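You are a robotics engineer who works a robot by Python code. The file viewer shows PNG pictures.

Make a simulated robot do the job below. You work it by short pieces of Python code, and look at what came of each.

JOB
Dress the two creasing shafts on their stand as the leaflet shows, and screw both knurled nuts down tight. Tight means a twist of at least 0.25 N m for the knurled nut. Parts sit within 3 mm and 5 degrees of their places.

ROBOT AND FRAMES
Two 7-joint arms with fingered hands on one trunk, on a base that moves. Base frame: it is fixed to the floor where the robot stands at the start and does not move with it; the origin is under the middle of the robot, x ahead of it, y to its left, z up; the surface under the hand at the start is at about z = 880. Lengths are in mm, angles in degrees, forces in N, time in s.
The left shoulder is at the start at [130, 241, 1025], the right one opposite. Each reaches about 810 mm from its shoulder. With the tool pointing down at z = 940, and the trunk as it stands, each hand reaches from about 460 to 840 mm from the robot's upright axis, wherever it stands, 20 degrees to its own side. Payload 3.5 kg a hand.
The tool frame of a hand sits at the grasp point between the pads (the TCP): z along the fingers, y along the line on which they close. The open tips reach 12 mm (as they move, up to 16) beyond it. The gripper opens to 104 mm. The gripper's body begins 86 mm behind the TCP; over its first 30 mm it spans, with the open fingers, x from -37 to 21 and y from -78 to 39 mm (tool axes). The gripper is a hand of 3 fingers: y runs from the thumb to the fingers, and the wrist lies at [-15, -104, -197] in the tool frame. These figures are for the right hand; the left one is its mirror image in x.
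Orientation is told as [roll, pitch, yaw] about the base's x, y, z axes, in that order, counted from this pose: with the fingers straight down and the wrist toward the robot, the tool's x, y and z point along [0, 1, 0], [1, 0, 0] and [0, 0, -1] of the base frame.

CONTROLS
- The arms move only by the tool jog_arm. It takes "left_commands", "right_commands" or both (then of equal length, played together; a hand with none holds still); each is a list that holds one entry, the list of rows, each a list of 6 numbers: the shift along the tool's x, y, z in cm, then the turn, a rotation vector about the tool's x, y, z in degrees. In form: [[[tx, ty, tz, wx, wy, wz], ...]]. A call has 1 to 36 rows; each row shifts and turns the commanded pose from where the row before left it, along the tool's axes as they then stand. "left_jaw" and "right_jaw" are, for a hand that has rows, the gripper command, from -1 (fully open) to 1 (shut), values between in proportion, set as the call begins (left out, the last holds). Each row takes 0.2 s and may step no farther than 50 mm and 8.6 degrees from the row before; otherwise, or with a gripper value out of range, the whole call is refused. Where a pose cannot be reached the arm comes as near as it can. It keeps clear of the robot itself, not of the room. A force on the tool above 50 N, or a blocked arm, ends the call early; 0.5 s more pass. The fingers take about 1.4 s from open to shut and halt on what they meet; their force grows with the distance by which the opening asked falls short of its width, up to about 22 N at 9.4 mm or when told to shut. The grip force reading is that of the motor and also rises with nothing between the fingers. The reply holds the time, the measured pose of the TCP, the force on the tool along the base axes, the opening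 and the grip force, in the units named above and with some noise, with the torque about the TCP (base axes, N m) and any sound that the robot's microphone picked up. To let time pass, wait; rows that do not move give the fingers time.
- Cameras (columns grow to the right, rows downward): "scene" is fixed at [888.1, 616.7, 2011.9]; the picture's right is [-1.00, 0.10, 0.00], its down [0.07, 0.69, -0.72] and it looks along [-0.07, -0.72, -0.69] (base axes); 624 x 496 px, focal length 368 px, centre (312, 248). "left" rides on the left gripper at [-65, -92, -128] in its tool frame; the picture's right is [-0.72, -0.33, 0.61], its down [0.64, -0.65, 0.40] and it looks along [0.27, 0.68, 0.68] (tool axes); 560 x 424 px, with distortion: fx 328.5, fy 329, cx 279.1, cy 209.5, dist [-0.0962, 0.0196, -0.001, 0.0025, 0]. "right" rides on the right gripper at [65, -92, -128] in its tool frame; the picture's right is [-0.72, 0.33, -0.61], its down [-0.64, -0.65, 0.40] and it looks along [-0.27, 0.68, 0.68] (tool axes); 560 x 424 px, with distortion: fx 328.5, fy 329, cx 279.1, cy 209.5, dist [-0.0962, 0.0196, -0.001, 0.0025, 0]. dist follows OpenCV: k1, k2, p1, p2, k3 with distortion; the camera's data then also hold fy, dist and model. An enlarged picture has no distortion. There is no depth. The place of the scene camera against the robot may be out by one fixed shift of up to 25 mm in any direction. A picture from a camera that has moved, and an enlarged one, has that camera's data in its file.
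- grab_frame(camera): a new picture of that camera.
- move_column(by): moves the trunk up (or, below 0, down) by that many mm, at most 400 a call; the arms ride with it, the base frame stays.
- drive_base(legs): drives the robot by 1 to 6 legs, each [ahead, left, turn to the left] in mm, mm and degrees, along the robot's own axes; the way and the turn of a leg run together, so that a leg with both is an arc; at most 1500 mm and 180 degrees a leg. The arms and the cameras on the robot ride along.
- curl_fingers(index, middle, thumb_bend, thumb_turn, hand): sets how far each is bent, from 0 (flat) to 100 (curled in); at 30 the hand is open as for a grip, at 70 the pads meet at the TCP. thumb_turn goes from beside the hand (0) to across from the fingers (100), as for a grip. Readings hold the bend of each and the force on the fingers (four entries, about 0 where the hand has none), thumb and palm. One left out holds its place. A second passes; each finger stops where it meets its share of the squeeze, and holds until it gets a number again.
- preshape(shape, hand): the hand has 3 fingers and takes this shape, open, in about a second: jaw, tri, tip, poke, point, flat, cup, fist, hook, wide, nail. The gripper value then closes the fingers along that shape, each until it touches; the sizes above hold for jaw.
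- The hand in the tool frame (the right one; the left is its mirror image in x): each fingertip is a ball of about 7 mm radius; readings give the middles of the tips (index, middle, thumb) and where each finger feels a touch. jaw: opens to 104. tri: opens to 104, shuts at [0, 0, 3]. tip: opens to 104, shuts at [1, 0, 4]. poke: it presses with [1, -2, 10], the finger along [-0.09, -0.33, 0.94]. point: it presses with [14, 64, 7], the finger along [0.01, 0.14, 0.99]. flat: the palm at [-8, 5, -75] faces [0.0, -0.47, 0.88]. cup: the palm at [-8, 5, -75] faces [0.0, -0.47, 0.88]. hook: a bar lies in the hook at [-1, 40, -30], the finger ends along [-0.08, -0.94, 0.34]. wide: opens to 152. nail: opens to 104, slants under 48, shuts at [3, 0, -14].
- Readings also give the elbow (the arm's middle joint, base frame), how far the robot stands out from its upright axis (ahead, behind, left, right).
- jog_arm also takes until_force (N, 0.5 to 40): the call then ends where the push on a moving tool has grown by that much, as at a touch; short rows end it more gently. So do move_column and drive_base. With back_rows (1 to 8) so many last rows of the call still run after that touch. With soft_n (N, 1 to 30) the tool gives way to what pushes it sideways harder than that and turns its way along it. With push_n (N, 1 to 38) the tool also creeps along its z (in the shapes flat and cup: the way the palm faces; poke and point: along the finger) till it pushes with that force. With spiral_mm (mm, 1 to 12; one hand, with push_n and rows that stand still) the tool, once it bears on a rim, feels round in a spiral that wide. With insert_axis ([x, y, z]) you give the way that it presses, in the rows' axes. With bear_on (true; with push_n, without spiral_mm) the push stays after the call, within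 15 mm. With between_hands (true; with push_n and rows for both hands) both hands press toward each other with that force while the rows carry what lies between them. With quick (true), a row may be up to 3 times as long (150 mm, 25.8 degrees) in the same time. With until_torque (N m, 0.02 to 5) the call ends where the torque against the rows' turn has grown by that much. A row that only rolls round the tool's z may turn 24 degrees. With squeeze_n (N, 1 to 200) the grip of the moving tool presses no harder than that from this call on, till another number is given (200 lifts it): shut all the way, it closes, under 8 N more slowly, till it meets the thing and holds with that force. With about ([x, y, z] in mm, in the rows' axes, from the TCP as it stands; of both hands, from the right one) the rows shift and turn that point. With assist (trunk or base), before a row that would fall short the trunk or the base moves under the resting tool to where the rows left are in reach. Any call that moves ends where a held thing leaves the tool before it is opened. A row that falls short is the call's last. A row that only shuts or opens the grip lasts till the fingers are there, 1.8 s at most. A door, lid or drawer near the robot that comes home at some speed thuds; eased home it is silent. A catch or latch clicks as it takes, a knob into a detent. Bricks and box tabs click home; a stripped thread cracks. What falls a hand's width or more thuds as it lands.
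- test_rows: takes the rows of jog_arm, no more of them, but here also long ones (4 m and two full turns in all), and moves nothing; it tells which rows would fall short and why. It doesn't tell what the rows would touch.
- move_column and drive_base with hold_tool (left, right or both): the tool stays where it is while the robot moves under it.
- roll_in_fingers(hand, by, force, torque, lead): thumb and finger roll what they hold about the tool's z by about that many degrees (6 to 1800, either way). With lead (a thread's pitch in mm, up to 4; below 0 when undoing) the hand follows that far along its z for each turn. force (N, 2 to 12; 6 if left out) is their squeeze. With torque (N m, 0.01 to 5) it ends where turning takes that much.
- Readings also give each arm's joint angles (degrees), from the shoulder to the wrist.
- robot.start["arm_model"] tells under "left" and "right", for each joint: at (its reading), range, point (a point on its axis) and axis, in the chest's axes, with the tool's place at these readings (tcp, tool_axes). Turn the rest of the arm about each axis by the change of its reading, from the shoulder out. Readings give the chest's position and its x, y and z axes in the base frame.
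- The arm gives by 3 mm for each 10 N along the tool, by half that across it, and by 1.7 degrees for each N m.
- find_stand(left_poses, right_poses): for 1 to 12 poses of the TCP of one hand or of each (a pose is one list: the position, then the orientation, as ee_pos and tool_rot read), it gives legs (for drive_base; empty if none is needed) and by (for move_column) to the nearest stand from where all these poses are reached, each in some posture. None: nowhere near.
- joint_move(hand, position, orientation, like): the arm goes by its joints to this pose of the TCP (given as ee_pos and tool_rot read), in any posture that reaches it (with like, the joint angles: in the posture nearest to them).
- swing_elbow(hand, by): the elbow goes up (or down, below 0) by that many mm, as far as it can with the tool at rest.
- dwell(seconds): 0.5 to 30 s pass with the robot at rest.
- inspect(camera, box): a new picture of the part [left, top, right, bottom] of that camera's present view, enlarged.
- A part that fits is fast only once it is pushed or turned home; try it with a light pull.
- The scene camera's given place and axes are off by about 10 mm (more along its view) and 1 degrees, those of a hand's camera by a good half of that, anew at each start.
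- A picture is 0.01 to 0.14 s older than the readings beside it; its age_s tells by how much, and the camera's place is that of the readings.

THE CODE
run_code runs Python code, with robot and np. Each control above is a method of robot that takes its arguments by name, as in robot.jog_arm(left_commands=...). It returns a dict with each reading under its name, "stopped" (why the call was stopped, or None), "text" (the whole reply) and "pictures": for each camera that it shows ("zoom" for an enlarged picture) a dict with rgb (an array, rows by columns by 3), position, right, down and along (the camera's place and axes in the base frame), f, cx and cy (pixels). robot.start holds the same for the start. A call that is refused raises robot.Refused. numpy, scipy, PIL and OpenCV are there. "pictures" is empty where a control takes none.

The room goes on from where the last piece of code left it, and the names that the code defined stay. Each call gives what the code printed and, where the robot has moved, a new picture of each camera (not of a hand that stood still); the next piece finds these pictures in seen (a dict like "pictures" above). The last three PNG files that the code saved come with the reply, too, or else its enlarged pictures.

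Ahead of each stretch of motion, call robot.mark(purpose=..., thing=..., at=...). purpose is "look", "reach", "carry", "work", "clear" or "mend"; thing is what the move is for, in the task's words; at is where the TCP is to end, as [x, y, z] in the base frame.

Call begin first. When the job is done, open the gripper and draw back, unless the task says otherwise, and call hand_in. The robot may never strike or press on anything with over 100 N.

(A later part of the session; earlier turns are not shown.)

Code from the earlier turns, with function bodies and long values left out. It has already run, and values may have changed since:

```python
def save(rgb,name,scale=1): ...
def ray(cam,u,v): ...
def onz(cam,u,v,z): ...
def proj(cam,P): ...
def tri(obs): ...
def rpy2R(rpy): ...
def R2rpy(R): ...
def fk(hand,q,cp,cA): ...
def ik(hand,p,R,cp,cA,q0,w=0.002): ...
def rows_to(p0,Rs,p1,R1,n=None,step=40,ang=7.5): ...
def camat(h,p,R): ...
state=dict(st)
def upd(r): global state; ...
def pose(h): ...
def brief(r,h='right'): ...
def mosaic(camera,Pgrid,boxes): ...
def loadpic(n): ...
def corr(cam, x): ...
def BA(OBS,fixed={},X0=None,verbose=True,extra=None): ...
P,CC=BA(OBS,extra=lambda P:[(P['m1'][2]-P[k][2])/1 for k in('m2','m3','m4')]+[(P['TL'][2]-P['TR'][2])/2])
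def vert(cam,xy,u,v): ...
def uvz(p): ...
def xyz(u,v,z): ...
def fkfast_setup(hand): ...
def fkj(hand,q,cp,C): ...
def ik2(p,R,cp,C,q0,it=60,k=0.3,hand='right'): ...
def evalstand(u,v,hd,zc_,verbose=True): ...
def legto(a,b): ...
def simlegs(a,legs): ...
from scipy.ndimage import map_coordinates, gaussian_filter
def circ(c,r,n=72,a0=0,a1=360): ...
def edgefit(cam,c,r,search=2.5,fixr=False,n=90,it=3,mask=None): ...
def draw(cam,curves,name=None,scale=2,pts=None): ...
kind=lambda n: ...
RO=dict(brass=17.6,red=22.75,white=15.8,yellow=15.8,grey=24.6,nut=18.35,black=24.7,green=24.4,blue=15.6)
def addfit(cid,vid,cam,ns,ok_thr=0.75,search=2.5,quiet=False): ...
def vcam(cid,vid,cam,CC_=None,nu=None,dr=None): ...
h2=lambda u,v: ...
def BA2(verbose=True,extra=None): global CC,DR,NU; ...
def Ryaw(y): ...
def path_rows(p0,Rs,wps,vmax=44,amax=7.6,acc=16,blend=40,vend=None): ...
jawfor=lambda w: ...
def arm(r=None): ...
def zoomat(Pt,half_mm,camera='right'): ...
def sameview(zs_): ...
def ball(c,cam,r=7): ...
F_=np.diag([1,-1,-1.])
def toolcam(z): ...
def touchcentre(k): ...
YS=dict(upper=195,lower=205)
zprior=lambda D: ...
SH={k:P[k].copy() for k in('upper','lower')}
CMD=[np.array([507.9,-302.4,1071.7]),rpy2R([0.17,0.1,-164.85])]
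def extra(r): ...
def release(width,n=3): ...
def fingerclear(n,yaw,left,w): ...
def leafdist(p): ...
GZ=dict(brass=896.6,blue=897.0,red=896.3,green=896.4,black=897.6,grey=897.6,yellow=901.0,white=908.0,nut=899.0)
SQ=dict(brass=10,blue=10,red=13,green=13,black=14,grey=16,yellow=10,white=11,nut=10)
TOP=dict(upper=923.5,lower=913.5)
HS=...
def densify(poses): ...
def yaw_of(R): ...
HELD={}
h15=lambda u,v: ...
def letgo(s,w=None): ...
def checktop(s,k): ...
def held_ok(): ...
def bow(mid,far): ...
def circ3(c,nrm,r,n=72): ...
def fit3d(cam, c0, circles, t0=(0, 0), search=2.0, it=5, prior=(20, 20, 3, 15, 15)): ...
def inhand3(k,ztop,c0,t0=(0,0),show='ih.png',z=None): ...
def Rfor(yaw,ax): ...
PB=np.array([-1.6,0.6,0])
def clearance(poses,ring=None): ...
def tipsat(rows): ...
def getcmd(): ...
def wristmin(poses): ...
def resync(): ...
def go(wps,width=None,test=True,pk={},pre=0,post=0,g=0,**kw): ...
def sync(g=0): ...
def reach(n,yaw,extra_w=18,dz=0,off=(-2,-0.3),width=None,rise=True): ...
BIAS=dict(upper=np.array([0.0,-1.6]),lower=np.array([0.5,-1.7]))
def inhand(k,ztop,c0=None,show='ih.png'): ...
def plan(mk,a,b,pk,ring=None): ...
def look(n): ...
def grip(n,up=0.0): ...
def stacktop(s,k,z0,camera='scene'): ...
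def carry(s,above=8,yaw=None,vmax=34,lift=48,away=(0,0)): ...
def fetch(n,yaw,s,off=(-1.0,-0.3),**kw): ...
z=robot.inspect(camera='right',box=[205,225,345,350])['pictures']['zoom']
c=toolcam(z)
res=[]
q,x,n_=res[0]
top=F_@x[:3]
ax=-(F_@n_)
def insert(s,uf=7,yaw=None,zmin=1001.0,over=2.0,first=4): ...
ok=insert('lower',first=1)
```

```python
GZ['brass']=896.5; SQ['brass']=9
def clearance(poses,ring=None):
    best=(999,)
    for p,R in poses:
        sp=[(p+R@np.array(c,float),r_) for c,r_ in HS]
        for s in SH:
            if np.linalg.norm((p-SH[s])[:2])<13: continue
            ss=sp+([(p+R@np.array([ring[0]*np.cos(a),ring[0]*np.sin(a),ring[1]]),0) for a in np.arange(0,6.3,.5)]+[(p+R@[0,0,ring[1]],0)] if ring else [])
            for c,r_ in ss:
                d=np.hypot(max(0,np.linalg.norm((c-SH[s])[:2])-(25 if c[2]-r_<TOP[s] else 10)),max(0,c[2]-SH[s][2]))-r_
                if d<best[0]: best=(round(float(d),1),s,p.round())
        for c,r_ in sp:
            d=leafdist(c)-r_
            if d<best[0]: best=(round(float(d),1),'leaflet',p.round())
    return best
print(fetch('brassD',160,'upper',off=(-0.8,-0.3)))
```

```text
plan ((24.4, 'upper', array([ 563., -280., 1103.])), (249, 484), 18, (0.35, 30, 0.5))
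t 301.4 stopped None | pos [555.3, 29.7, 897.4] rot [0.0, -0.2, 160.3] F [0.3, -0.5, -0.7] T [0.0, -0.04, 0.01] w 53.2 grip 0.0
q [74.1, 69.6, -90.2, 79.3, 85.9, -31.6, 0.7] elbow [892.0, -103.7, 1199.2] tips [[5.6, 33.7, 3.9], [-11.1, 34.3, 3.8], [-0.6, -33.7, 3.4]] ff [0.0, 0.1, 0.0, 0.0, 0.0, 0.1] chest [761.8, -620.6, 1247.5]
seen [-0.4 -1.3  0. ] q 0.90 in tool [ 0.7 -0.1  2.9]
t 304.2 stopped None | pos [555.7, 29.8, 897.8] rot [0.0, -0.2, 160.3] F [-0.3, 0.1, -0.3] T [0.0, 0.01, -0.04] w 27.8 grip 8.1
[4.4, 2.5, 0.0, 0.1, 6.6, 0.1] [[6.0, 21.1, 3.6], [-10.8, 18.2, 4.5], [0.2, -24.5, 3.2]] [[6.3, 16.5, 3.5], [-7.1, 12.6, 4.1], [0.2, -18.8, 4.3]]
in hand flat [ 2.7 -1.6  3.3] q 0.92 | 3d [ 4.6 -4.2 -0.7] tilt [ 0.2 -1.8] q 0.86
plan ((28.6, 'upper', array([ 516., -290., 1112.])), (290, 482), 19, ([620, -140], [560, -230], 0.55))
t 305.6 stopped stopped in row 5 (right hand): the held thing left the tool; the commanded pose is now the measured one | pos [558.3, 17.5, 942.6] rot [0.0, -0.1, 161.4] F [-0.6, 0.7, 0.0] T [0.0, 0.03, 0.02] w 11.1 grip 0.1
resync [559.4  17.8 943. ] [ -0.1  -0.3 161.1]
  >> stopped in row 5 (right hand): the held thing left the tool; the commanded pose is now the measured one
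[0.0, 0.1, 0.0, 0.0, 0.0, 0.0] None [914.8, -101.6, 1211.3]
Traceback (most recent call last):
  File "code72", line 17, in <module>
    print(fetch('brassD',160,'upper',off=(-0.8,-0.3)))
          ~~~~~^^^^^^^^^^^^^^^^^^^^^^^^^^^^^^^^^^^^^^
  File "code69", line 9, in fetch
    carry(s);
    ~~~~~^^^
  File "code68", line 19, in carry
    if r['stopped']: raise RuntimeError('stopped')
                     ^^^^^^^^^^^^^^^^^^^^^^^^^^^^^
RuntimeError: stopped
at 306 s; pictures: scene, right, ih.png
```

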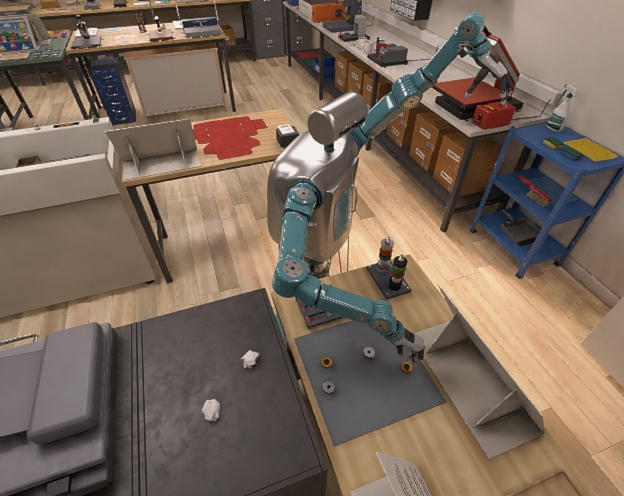

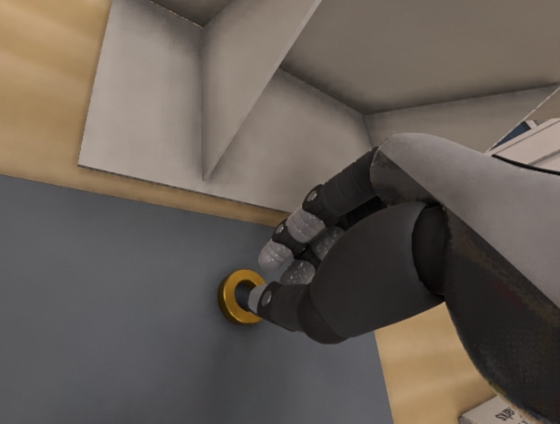

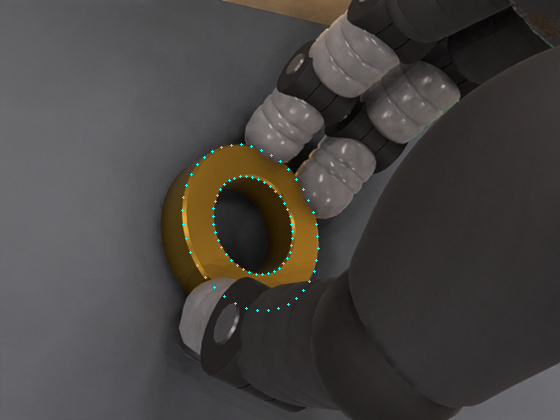

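```python
def locate(n,guess,rng=4):
    k=kind(n); z2=zoomat(guess,45,'scene'); c2=vcam('scene','scene',z2); ri=6.3 if k=='nut' else 10.4
    best=max([edgefit(c2,guess+[dx,dy,0],RO[k],search=3,fixr=True) for dx in(-rng,0,rng) for dy in(-rng,0,rng)],key=lambda e:e[3])
    b,_,_,q=edgefit(c2,best[0],ri,search=1.5,fixr=True); print(n,'scene',b,best[3],q); return b
cr=corr(seen['right'],CC['right']); g0=onz(cr,246,296,894.5); print(g0)
b=locate('brassD',g0)
z1=zoomat(g0,30); c1=vcam('right','n',z1); a,_,_,q=edgefit(c1,b+PB,17.6,search=3,fixr=True); print('hand',a,q)
draw(c1,[circ(a,10.4,30)[0],circ(a,17.6,40)[0]],'t.png',1);
```

```text
[553.9  29.7 894.5]
brassD scene [554.4  31.6 894.5] 0.9777777777777777 0.9777777777777777
hand [553.4  30.8 894.5] 0.6888888888888889
at 306 s; pictures: t.png
```

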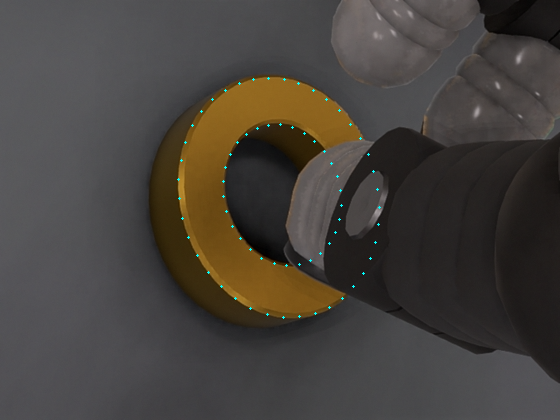

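```python
P['brassD']=np.array([553.2,31.0,894.5])
R=Ryaw(160); g=np.r_[P['brassD'][:2],0]-R@np.array([-1.5,-0.3,0])
robot.mark(purpose='mend',thing='brass spacer that slipped',at=[float(g[0]),float(g[1]),896.])
r=go([(g+[0,0,925],160,8),(g+[0,0,901],160)],width=54,pk=dict(acc=5,vmax=10,vend=4)); arm()
t=look('brassD')
def touchmat():
    p=CMD[0].copy(); p[2]=892.5
    r=go([(p,None)],pk=dict(acc=1.2,vmax=1.2),until_force=2.0); arm(); print(r.get('right_touch')); return r
if np.linalg.norm(t[:2]-[-1.5,-0.3])<3.5:
    touchmat(); t=look('brassD')
```

```text
t 307.5 stopped None | pos [553.2, 30.2, 900.5] rot [-0.3, -0.1, 160.1] F [0.4, -0.1, 0.0] T [-0.01, 0.02, 0.02] w 52.1 grip 0.1
q [74.6, 69.6, -90.1, 79.7, 85.1, -32.1, 1.5] elbow [893.0, -105.7, 1199.7] tips [[5.4, 33.9, 4.8], [-10.8, 33.6, 4.1], [0.1, -34.5, 3.5]] ff [0.1, 0.0, 0.0, 0.0, 0.1, 0.0] chest [761.4, -619.9, 1247.7]
seen [0.3 0.9 0. ] q 0.90 in tool [-1.6  0.3  6. ]
t 309.2 stopped stopped in row 6 (right hand): the force on the tool changed by as much as was asked; the commanded pose now lies on the row's line, as far along as the tool got | pos [553.7, 29.5, 895.9] rot [-0.3, -0.1, 160.2] F [0.2, -0.8, -0.9] T [0.04, -0.04, -0.07] w 52.2 grip 0.1
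resync [552.4  29.8 896. ] [  0.   0. 160.]
q [74.0, 69.2, -90.1, 79.1, 85.1, -31.6, 1.3] elbow [891.1, -103.8, 1194.3] tips [[5.4, 33.9, 4.8], [-10.8, 33.6, 4.1], [0.1, -34.5, 3.5]] ff [0.0, 0.0, 0.0, 0.0, 0.1, 0.0] chest [761.4, -620.0, 1247.7]
None
seen [-1.2  2.2  0. ] q 0.89 in tool [-2.9  2.8  1.4]
at 309 s; pictures: scene, right, 524_zoom.png, 533_zoom.png
```

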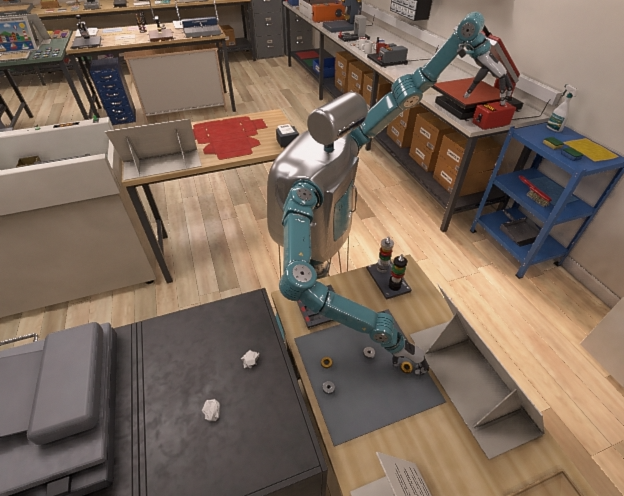

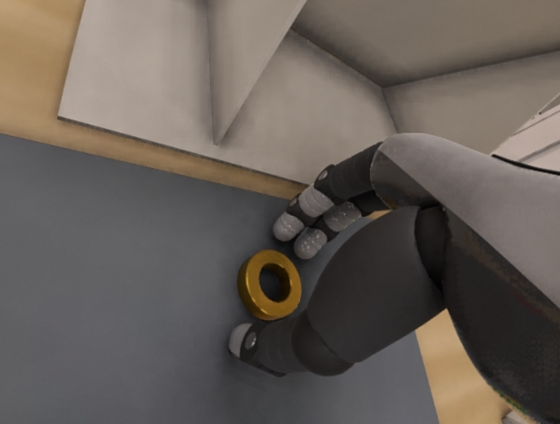

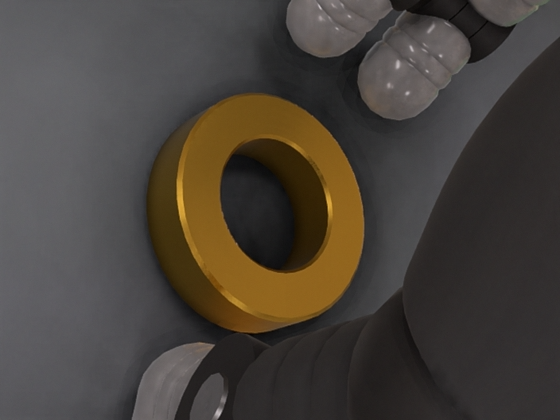

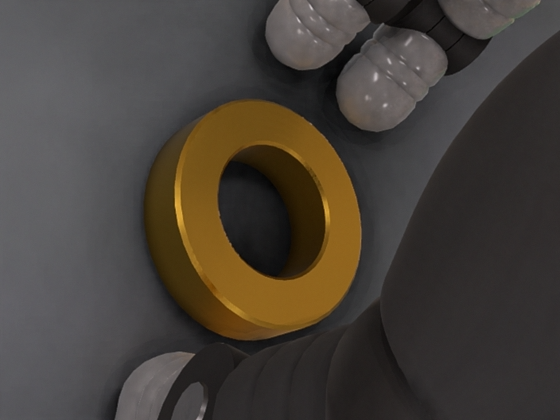

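```python
SQ['brass']=10
grip('brassD')
```

```text
t 310.8 stopped None | pos [554.0, 29.5, 896.0] rot [-0.3, -0.1, 160.2] F [0.0, 0.0, -0.7] T [-0.03, 0.0, 0.01] w 28.7 grip 10.3
[5.8, 2.7, 0.0, 0.1, 9.3, 0.0] [[5.9, 21.1, 3.7], [-11.4, 20.1, 2.7], [0.5, -22.5, 2.5]] [[3.8, 15.9, 3.5], [-9.2, 15.8, 3.0], [0.2, -18.3, 3.9]]
in hand flat [ 0.2 -0.7  1.5] q 0.92 | 3d [ 2.1 -3.4 -2.5] tilt [-0.1 -2.2] q 0.86
at 311 s; pictures: scene, right, ih.png
```

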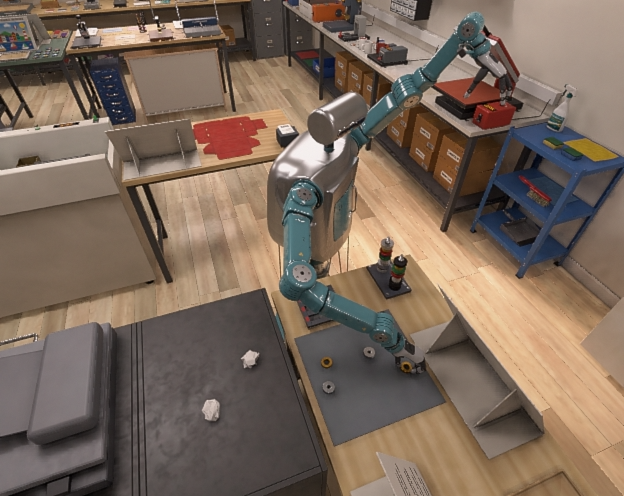

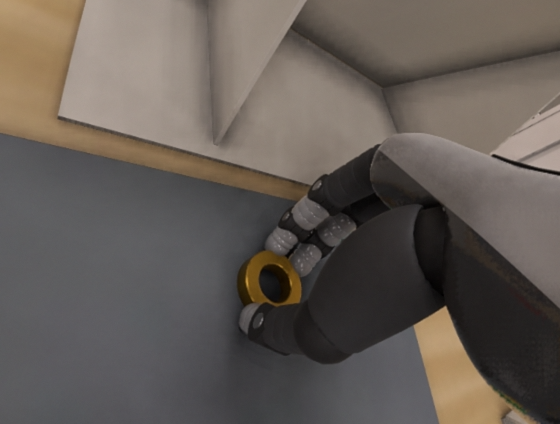

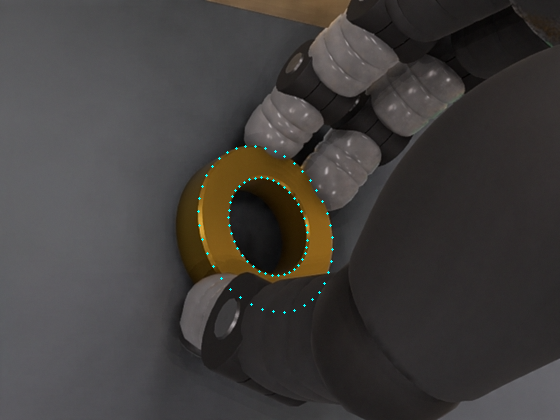

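```python
carry('upper')
```

```text
plan ((29.3, 'upper', array([ 520., -288., 1111.])), (290, 484), 19, ([620, -140], [560, -230], 0.55))
t 315.1 stopped None | pos [508.5, -305.5, 1090.4] rot [0.3, -0.1, -165.2] F [-0.1, -0.2, -0.8] T [-0.03, -0.01, -0.01] w 28.6 grip 9.8
[6.3, 3.6, 0.0, 0.0, 9.3, 0.0] [[3.5, 16.7, 4.0], [-8.0, 16.0, 3.9], [-0.2, -16.9, 2.9]] [831.3, -101.7, 1244.4]
in hand flat [0.2 0.1 1.5] q 0.92 | 3d [ 0.8 -0.7  0.3] tilt [ 0.5 -1.8] q 0.76
ring - shaft [-1.5 -3.   8.6] meas-cmd [-0.8 -1.9  0.6]
at 315 s; pictures: scene, right, ih.png
```

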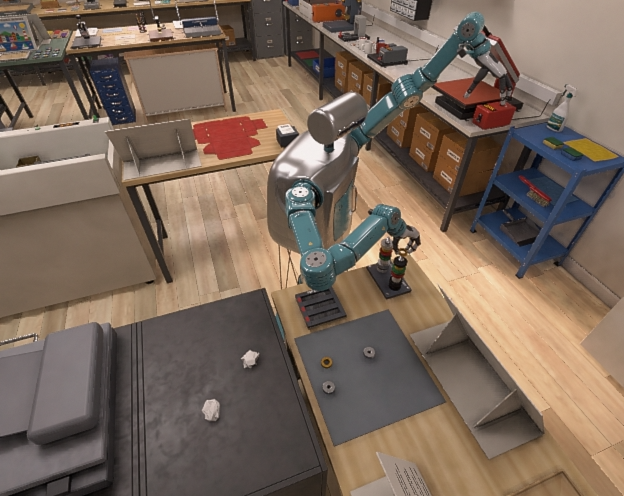

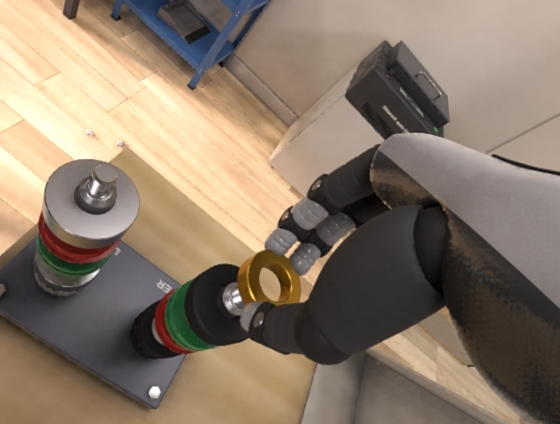

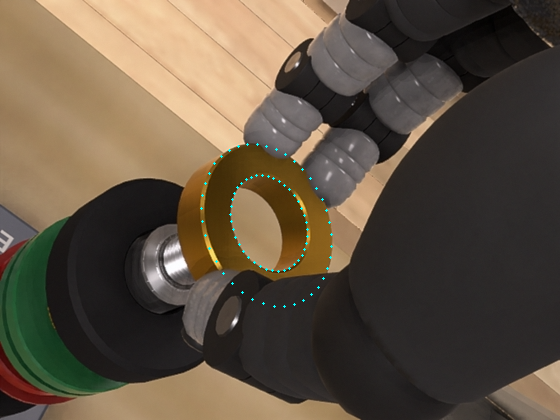

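```python
B0=BIAS['upper'].copy(); BIAS['upper']=np.array([0.4,-0.7]); HELD['ax']=np.array([0,0,1.])
ok=insert('upper',over=0.5); BIAS['upper']=B0
if ok:
    letgo('upper')
    t,q=reach('brassC',160,off=(-1.5,-0.3),dz=3.5)
    if np.linalg.norm(t[:2]-[-1.5,-0.3])<3.5:
        touchmat(); t=look('brassC'); grip('brassC')
```

```text
t 317.4 stopped None | pos [509.6, -303.5, 1053.4] rot [0.0, -0.1, -165.2] F [-1.7, -1.1, 4.2] T [-0.03, 0.04, 0.05] w 26.0 grip 9.6
z above seat 0.6 ring-shaft [-0.4 -1. ] [9.7, 4.0, 0.1, 0.0, 9.3, 0.0] [[5.2, 17.7, 6.0], [-7.0, 16.2, 3.1], [0.4, -17.3, 2.7]]
t 319.6 stopped None | pos [509.5, -303.7, 1053.5] rot [0.0, -0.1, -165.2] F [-0.3, 0.3, -0.5] T [0.0, 0.04, 0.01] w 52.8 grip 0.0
top ring seen [-0.6  1.7  0. ] q 0.51
plan ((23.2, 'upper', array([ 521., -293., 1103.])), (275, 403), 18, (0.65, 0, 0.5))
t 323.7 stopped None | pos [808.3, -10.6, 899.5] rot [-0.1, -0.2, 160.1] F [-0.3, 0.9, -0.9] T [0.02, -0.03, -0.04] w 53.3 grip 0.1
q [91.1, 112.1, -116.9, 104.1, 107.0, -25.3, -34.8] elbow [1086.0, -196.2, 1242.0] tips [[6.0, 34.7, 4.3], [-11.4, 34.5, 3.7], [1.5, -34.3, 3.4]] ff [0.1, 0.1, 0.0, 0.1, 0.0, 0.1] chest [761.5, -620.0, 1248.0]
seen [0.9 0.7 0. ] q 0.89 in tool [-3.6 -1.5  5. ]
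t 325.4 stopped stopped in row 6 (right hand): the force on the tool changed by as much as was asked; the commanded pose now lies on the row's line, as far along as the tool got | pos [808.1, -11.0, 895.1] rot [-0.1, -0.3, 160.0] F [-0.9, 0.1, -0.5] T [-0.02, 0.01, 0.02] w 53.9 grip 0.1
resync [809.   -9.8 896. ] [  0.   0. 160.]
q [91.2, 111.9, -117.7, 103.9, 107.4, -24.7, -35.4] elbow [1086.2, -195.1, 1238.0] tips [[6.0, 34.7, 4.3], [-11.4, 34.5, 3.7], [0.5, -35.5, 2.9]] ff [0.5, 0.0, 0.0, 0.1, 0.0, 0.0] chest [761.5, -620.1, 1248.0]
[[10.1, 37.6, 11.3], None, None]
seen [1.3 1.6 0. ] q 0.91 in tool [-5.  -1.6  0.6]
t 327.3 stopped None | pos [809.1, -10.3, 895.7] rot [-0.1, -0.2, 160.1] F [0.4, -1.2, 0.4] T [0.02, 0.04, 0.0] w 29.0 grip 9.4
[7.3, 2.5, 0.0, 0.0, 8.7, 0.0] [[6.2, 19.7, 3.7], [-10.9, 18.3, 4.0], [-0.1, -24.5, 2.6]] [[5.5, 15.9, 4.7], [-9.3, 14.1, 4.8], [-0.5, -19.1, 2.9]]
in hand flat [ 0.8 -1.6  1.2] q 0.95 | 3d [ 2.  -3.1 -1. ] tilt [-0.3 -1.5] q 0.84
at 327 s; pictures: scene, right, top.png, ih.png
```

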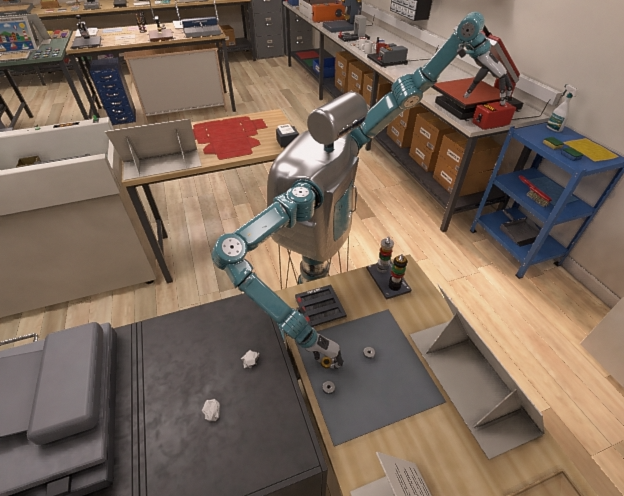

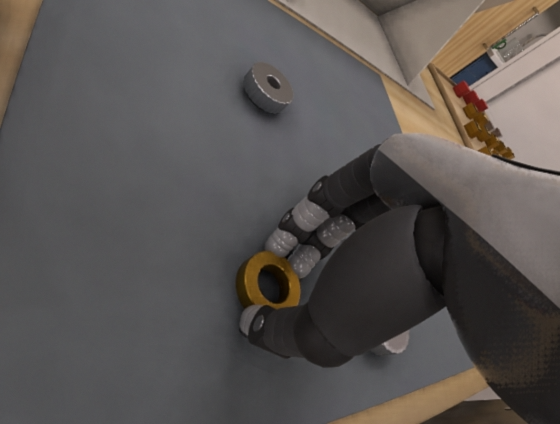

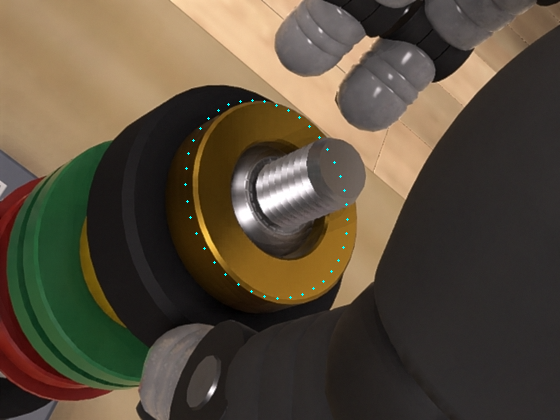

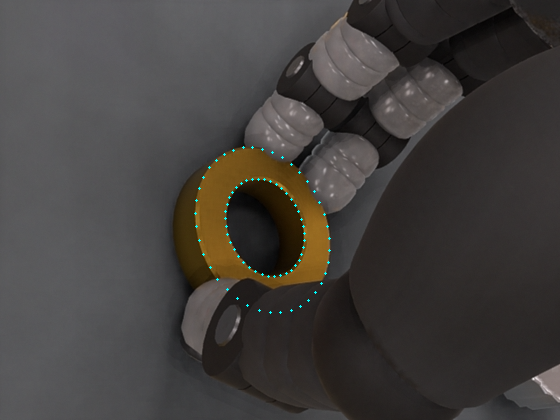

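```python
carry('lower')
if held_ok() and np.linalg.norm(HELD['ih']-HELD['ih0'])<2 and HELD['q']>0.7:
    e=(pose('right')[0]-CMD[0])[:2]; B0=BIAS['lower'].copy(); BIAS['lower']=B0-0.5*e
    ok=insert('lower',over=0.0); BIAS['lower']=B0
    if ok: letgo('lower')
```

```text
plan ((26.3, 'upper', array([ 562., -268., 1103.])), (267, 402), 22, ([650, -130], [560, -260], 0.55))
t 332.2 stopped None | pos [533.9, -398.5, 1088.8] rot [0.0, 0.1, -145.2] F [0.0, 0.2, -0.6] T [-0.01, 0.0, -0.01] w 26.0 grip 9.9
[6.7, 2.0, 0.0, 0.0, 8.4, 0.0] [[6.0, 15.1, 3.9], [-9.8, 12.6, 3.7], [0.9, -18.7, 3.4]] [787.6, -108.3, 1275.3]
in hand flat [ 4.2 -2.3  1.2] q 0.95 | 3d [ 4.2 -2.4  1.2] tilt [-2. -1.] q 0.85
ring - shaft [ 3.3 -1.4  7.3] meas-cmd [ 0.5  1.8 -0.7]
at 332 s; pictures: scene, right, ih.png
```

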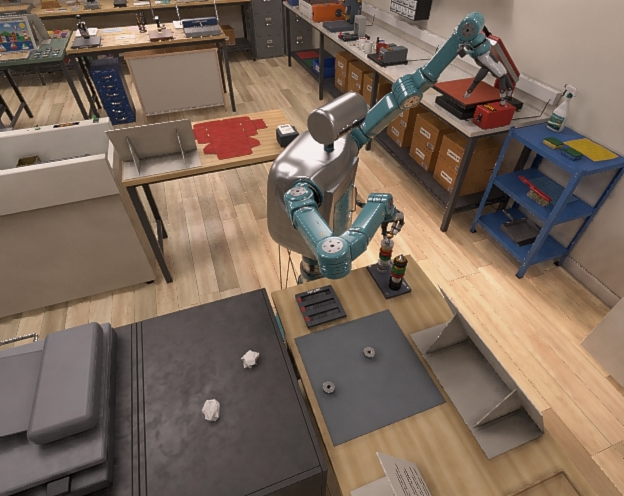

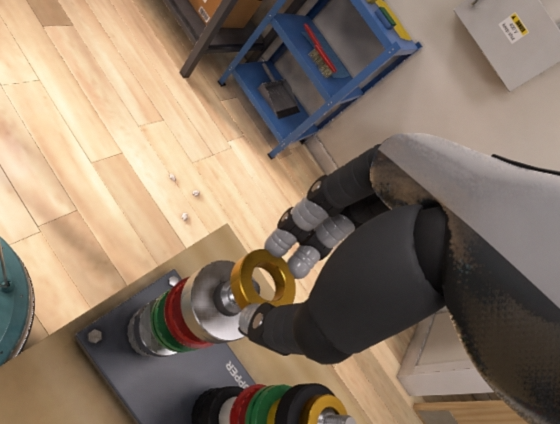

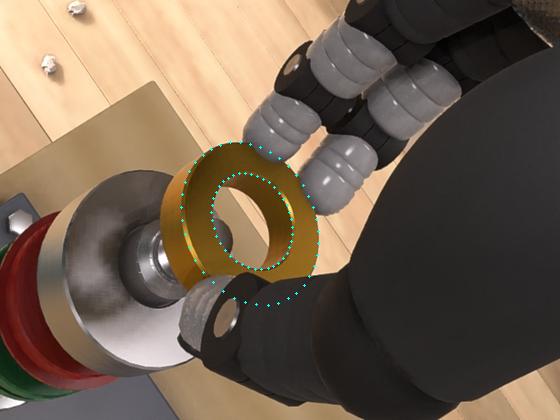

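```python
HELD['ax']=np.array([-np.sin(np.radians(2)),0,np.cos(np.radians(2))])
B0=BIAS['lower'].copy(); BIAS['lower']=np.array([0.2,-1.9])
ok=insert('lower',over=0.0,first=2); BIAS['lower']=B0
if ok: letgo('lower',w=58)
z=robot.inspect(camera='scene',box=[365,225,420,300])['pictures']['zoom']; save(z['rgb'],'t.png',2)
```

```text
t 334.4 stopped None | pos [531.5, -398.9, 1054.3] rot [2.1, -0.1, -145.1] F [3.2, 0.4, 4.1] T [-0.01, -0.04, 0.01] w 27.6 grip 10.2
z above seat 1.9 ring-shaft [ 0.9 -1.9] [7.1, 1.5, 0.0, 0.0, 10.5, 0.1] [[5.6, 15.0, 4.0], [-8.2, 12.4, 3.2], [2.3, -19.3, 2.7]]
t 336.9 stopped None | pos [532.0, -399.2, 1054.6] rot [2.1, -0.1, -145.1] F [-0.9, 0.2, 0.0] T [-0.03, 0.01, -0.03] w 56.2 grip 0.1
top ring seen [-2.3  0.   0. ] q 0.47
at 337 s; pictures: scene, right, top.png, t.png
```

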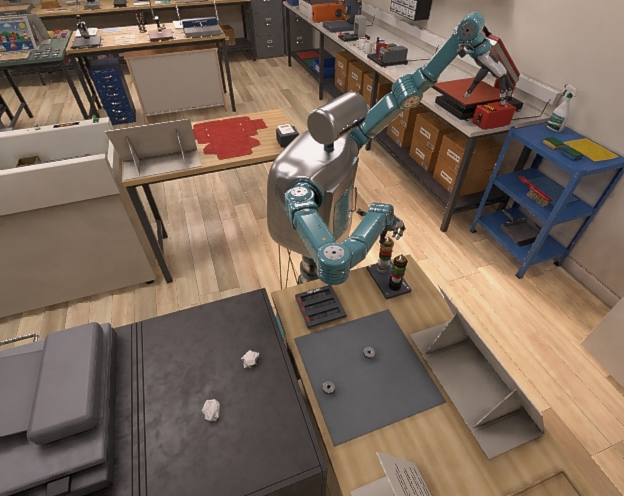

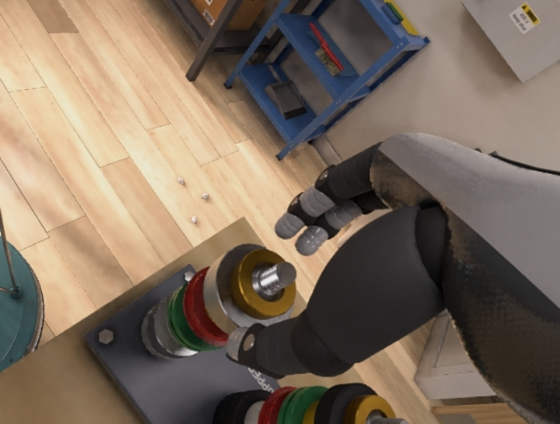

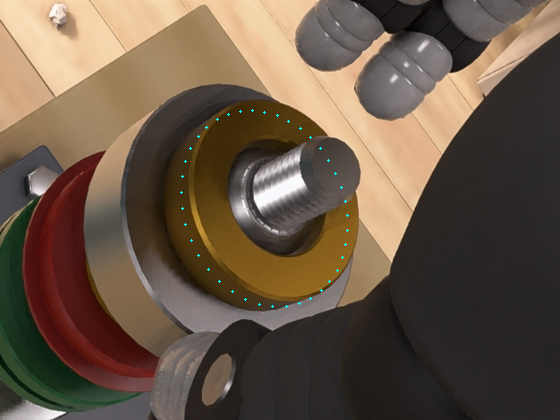

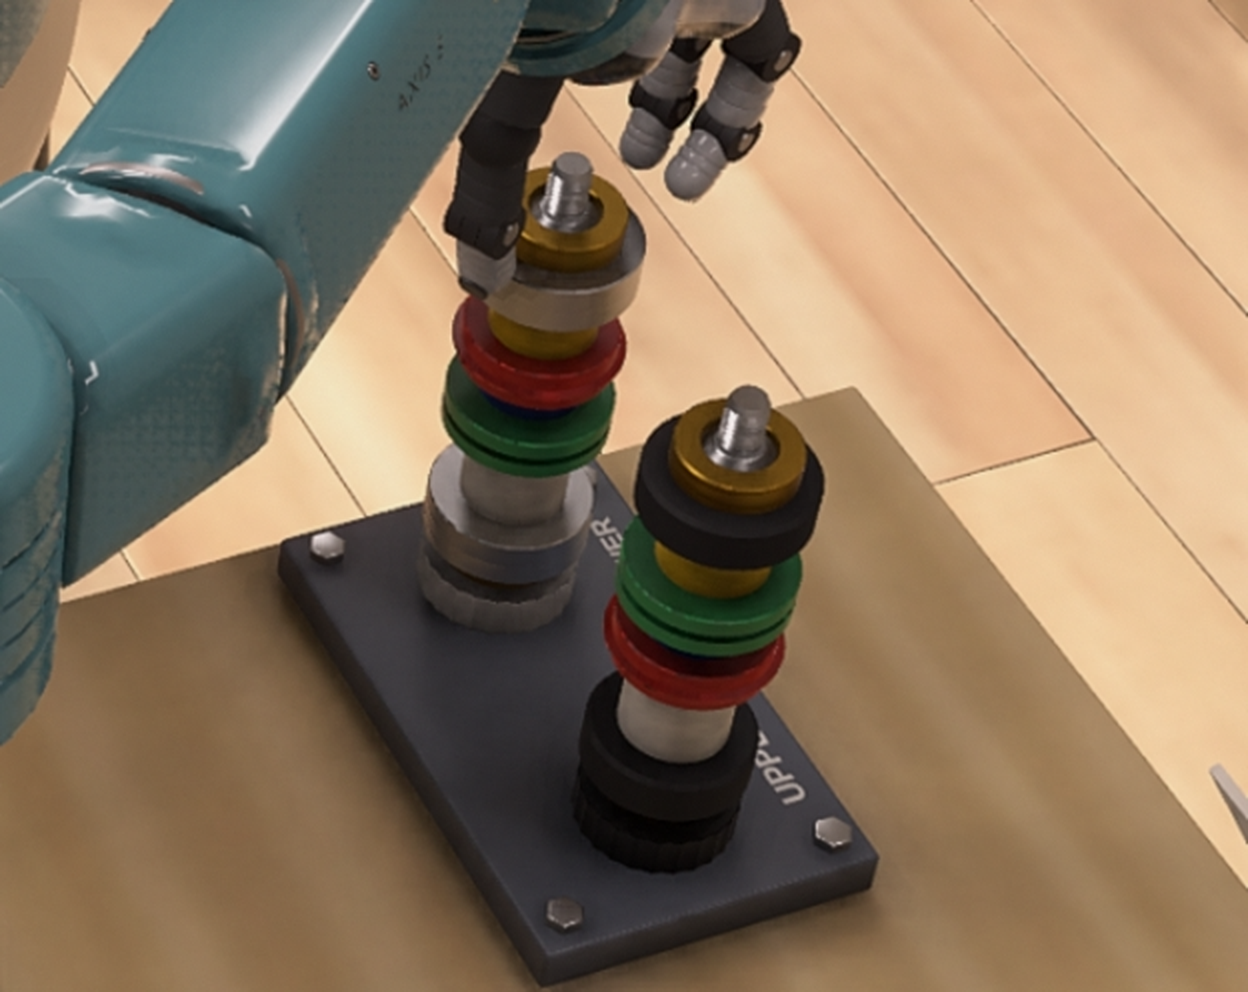

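```python
tipP=np.r_[SH['lower'][:2],1070.5]
z=zoomat(tipP-[0,0,8],15); cc=vcam('right','n',z)
a,_,_,q=edgefit(cc,tipP,4.8,search=1.5,fixr=True); print('tip',a,q)
for zz in(1052,1053,1054,1055):
    z2=zoomat(np.r_[a[:2],zz],26); c2=vcam('right','n',z2); b,_,_,q=edgefit(c2,np.r_[a[:2],zz],17.6,search=1.5,fixr=True); print(zz,b-np.r_[a[:2],zz],q)
o=cc['position']; az=np.degrees(np.arctan2(o[1]-a[1],o[0]-a[0])); img=np.asarray(z['rgb'],float).mean(2)
hs=np.arange(1.5,14,0.05); 
for da in(-50,-25,0,25,50):
    prof=np.array([map_coordinates(img,proj(cc,circ(a-[0,0,h_],6,8,az+da-8,az+da+8)[0]).T[::-1],order=1).mean() for h_ in hs]); prof-=gaussian_filter(prof,25)
    ps=np.arange(0.8,3.5,0.01); amp=[abs((prof*np.hanning(len(hs))*np.exp(2j*np.pi*hs/p_)).sum()) for p_ in ps]; print(da,ps[np.argmax(amp)])
draw(cc,[circ(a,4.8,20)[0]],'t.png',2);
zn=zoomat(P['nutA'],25,'scene'); save(zn['rgb'],'n.png',1)
```

```text
tip [ 535.  -398.4 1070.5] 0.4888888888888889
1052 [-2.1 -0.7  0. ] 0.6111111111111112
1053 [-1.6 -0.8  0. ] 0.5777777777777777
1054 [-1.4 -1.2  0. ] 0.6
1055 [-0.5 -1.2  0. ] 0.7444444444444445
-50 1.780000000000001
-25 1.7500000000000009
0 1.7400000000000009
25 1.7300000000000009
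50 1.940000000000001
at 337 s; pictures: t.png, n.png
```

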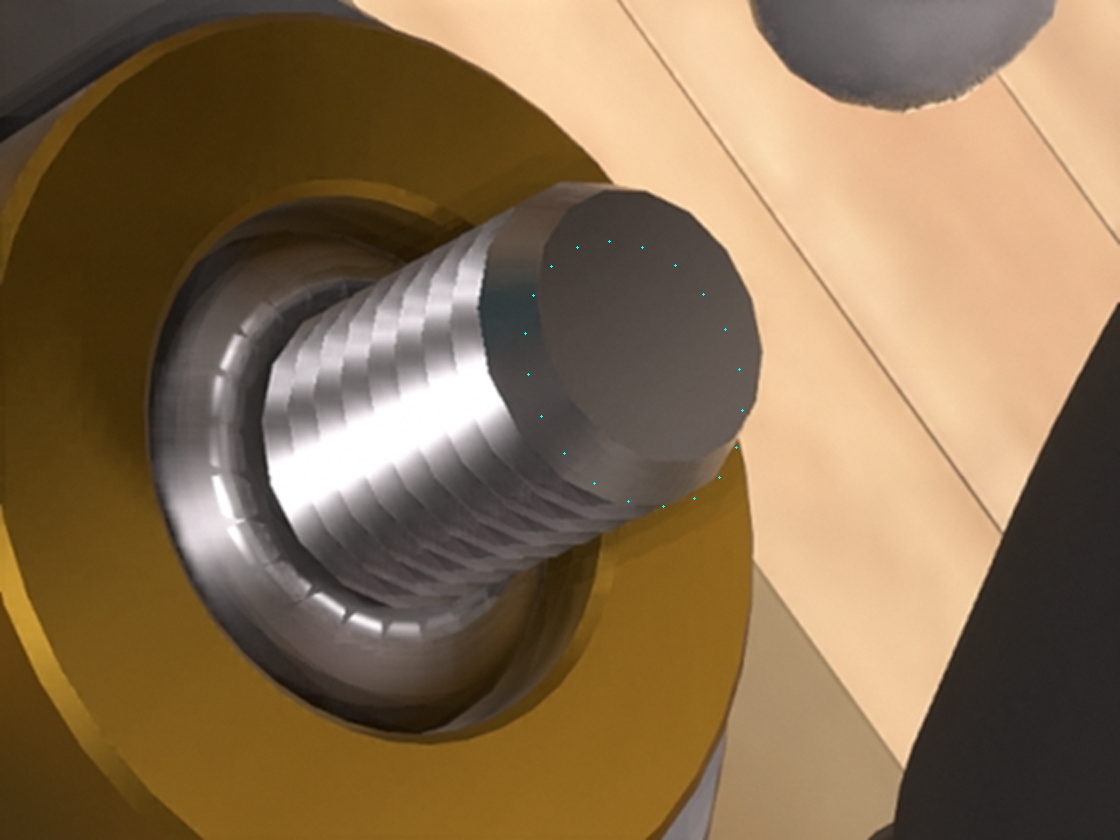

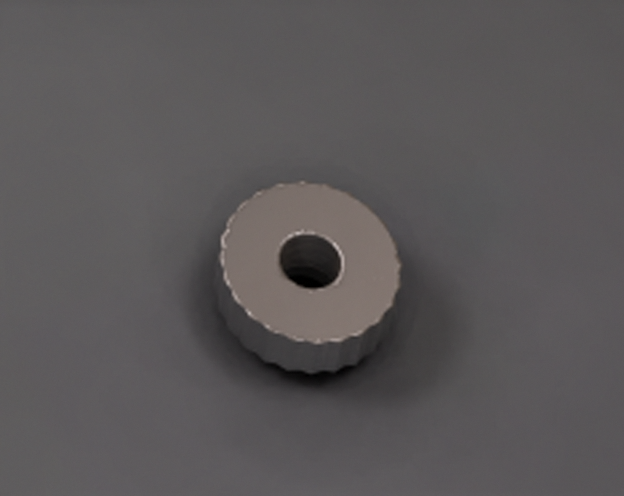

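```python
TOP['upper']=TOP['lower']=1053.7
for n in('nutA','nutB'):
    b=locate(n,P[n]-PB); P[n]=b+PB
GZ['nut']=898.2; SQ['nut']=12
t,q=reach('nutA',165,off=(-1.5,-0.3))
if np.linalg.norm(t[:2]-[-1.5,-0.3])<3.5:
    up=GZ['nut']-pose('right')[0][2]; grip('nutA',up=float(up) if abs(up)>1.2 else 0.0)
```

```text
nutA scene [665.9 -28.7 901.7] 0.9444444444444444 1.0
nutB scene [815.5  78.7 901.7] 0.9666666666666667 1.0
plan ((25.2, 'lower', array([ 536., -384., 1103.])), (264, 403), 17, (0.5, 0, 0.5))
t 340.6 stopped None | pos [663.1, -30.9, 898.1] rot [0.1, 0.0, 164.7] F [-0.3, 0.5, -0.6] T [-0.01, 0.03, -0.01] w 57.0 grip 0.0
q [79.3, 90.9, -103.5, 104.5, 81.0, -24.2, 1.9] elbow [993.2, -127.6, 1232.5] tips [[5.4, 34.9, 4.4], [-11.5, 35.2, 3.4], [0.2, -36.0, 3.1]] ff [0.0, 0.0, 0.0, 0.0, 0.2, 0.1] chest [761.5, -620.6, 1248.5]
seen [0.6 1.4 0. ] q 1.00 in tool [-4.5 -0.6 -3.6]
t 342.7 stopped None | pos [663.3, -31.0, 898.1] rot [0.1, 0.0, 164.7] F [0.0, -0.3, 0.2] T [-0.01, 0.0, 0.03] w 29.7 grip 10.2
[6.2, 2.4, 0.0, 0.0, 8.8, 0.1] [[5.9, 21.1, 4.5], [-10.4, 22.4, 2.5], [0.2, -24.0, 2.9]] [[4.0, 16.0, 4.1], [-9.0, 16.7, 2.6], [-0.6, -19.7, 2.9]]
in hand flat [-0.4 -1.  -3.6] q 1.00 | 3d [-0.3 -1.  -3.7] tilt [-0.9  0.9] q 0.84
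at 343 s; pictures: scene, right, ih.png
```

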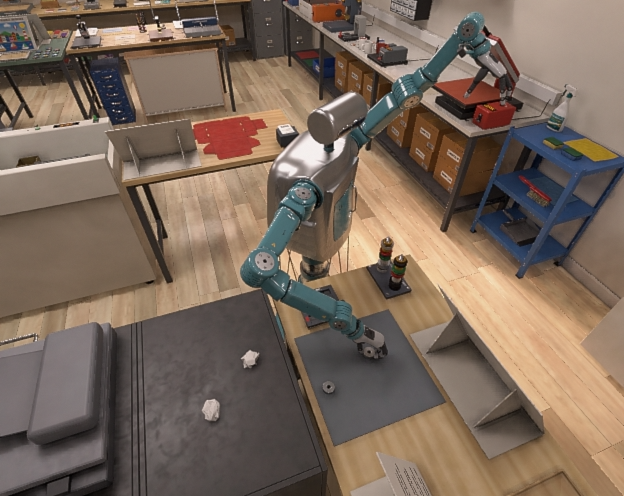

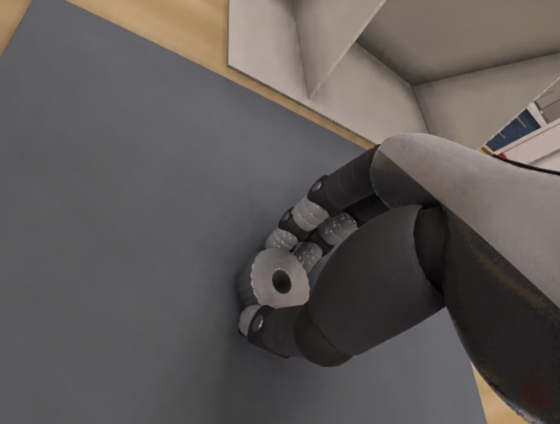

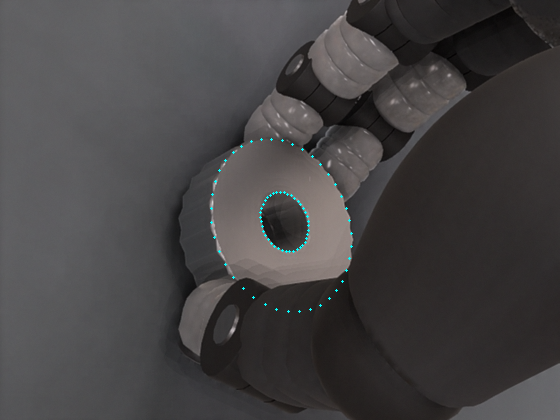

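```python
carry('upper',above=6,yaw=228,vmax=32)
print(state.get("right joints allow a turn about the tool's z of"),state['right_joint angles'])
z=robot.inspect(camera='scene',box=[385,235,420,275])['pictures']['zoom']; save(z['rgb'],'t.png',1.5); zsn=z
```

```text
plan ((29.0, 'upper', array([ 520., -290., 1113.])), (333, 400), 19, ([620, -140], [560, -230], 0.55))
t 346.9 stopped None | pos [509.8, -304.0, 1090.4] rot [0.1, 0.0, -132.2] F [-0.2, -0.1, -1.7] T [-0.03, -0.01, -0.07] w 29.7 grip 11.6
[8.3, 3.3, 0.0, 0.1, 11.3, 0.0] [[4.6, 16.4, 4.4], [-8.8, 16.7, 3.1], [1.2, -19.2, 2.9]] [822.7, -104.3, 1267.8]
in hand flat [ 0.3 -1.  -3.6] q 0.93 | 3d [ 0.2 -1.  -3.7] tilt [0.5 1. ] q 0.83
ring - shaft [ 0.7 -0.6  6.5] meas-cmd [0.1 0.6 0.5]
[200.0, -170.0] [102.0, 57.7, -89.7, 117.2, 108.3, -58.7, -21.1]
at 347 s; pictures: scene, right, ih.png, t.png
```

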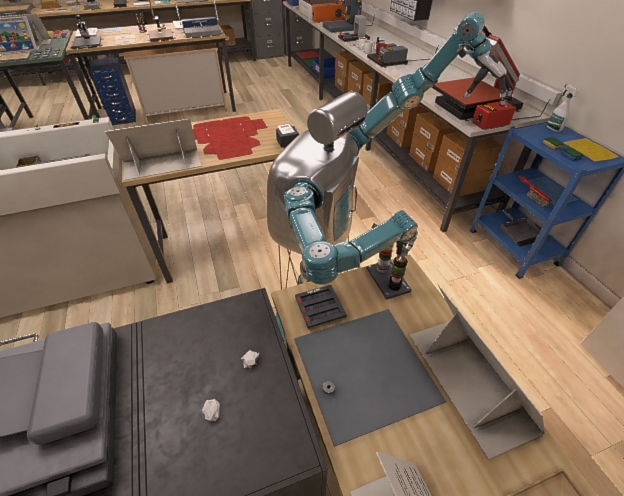

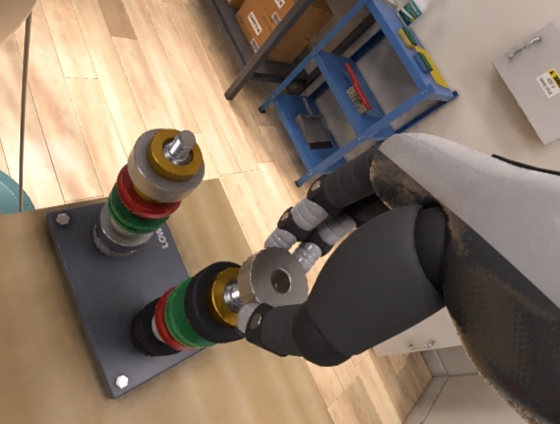

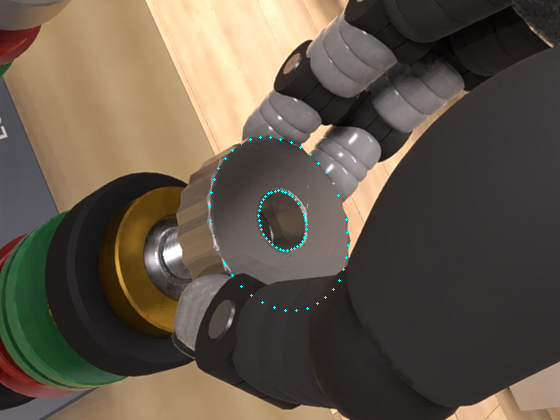

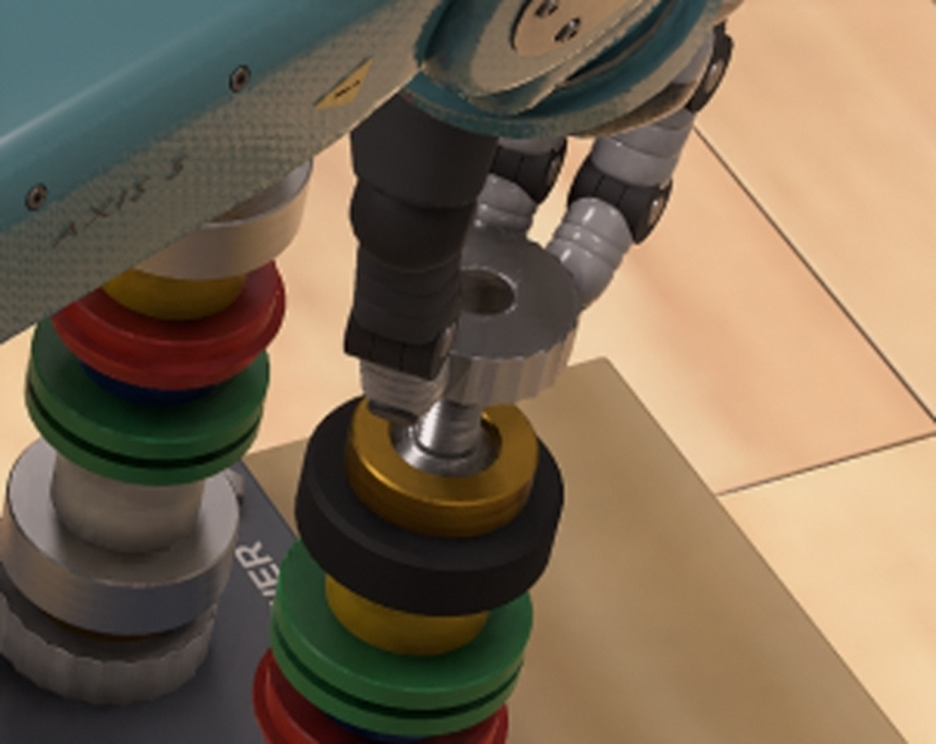

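```python
def nutoffset(s,zb=1053.7):
    pm,Rm=pose('right'); nutw=pm+Rm@HELD['ih']
    c0=np.r_[SH[s][:2],zb]; z=zoomat(c0,26); cc=vcam('right','n',z)
    cam=cc['position']; vis=lambda Pp:((Pp-c0)[:,:2]@(cam-c0)[:2]/np.linalg.norm((cam-c0)[:2])>-3)
    a,_,_,q=edgefit(cc,c0,17.6,search=2,fixr=True,mask=vis); a2,_,_,q2=edgefit(cc,a,10.5,search=1.2,fixr=True,mask=vis)
    im1=draw(cc,[circ(a,17.6,40)[0],circ(a2,10.5,30)[0]],scale=1)
    print('hand cam: brass',a,q,a2,q2,'nut',nutw,'nut-brass',(nutw-a)[:2])
    zs_=zoomat(c0+[0,0,20],35,'scene'); cs=vcam('scene','scene',zs_)
    b,_,_,qb=edgefit(cs,np.r_[P[s][:2],zb],17.6,search=2,fixr=True); n_,_,_,qn=edgefit(cs,nutw,6.3,search=2.5,fixr=True); n2,_,_,qn2=edgefit(cs,n_,18.35,search=1.5,fixr=True)
    print('scene: brass',b,qb,'nut',n_,qn,n2,qn2,'nut-brass',(n_-b)[:2])
    im2=draw(cs,[circ(b,17.6,40)[0],circ(n_,6.3,20)[0],circ(n_,18.35,40)[0]],scale=1)
    save(np.hstack([np.pad(im1,((0,76),(0,0),(0,0))),im2]),'t.png',1.3)
    return (nutw-a)[:2],(n_-b)[:2]
d1,d2=nutoffset('upper')
```

```text
hand cam: brass [ 511.3 -301.4 1053.7] 0.5111111111111111 [ 510.8 -301.5 1053.7] 0.4222222222222222 nut [ 510.7 -303.4 1094. ] nut-brass [-0.6 -2. ]
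scene: brass [ 510.  -300.6 1053.7] 0.7 nut [ 510.1 -300.6 1094. ] 0.9111111111111111 [ 509.4 -300.9 1094. ] 0.5111111111111111 nut-brass [0.1 0. ]
at 347 s; pictures: t.png
```

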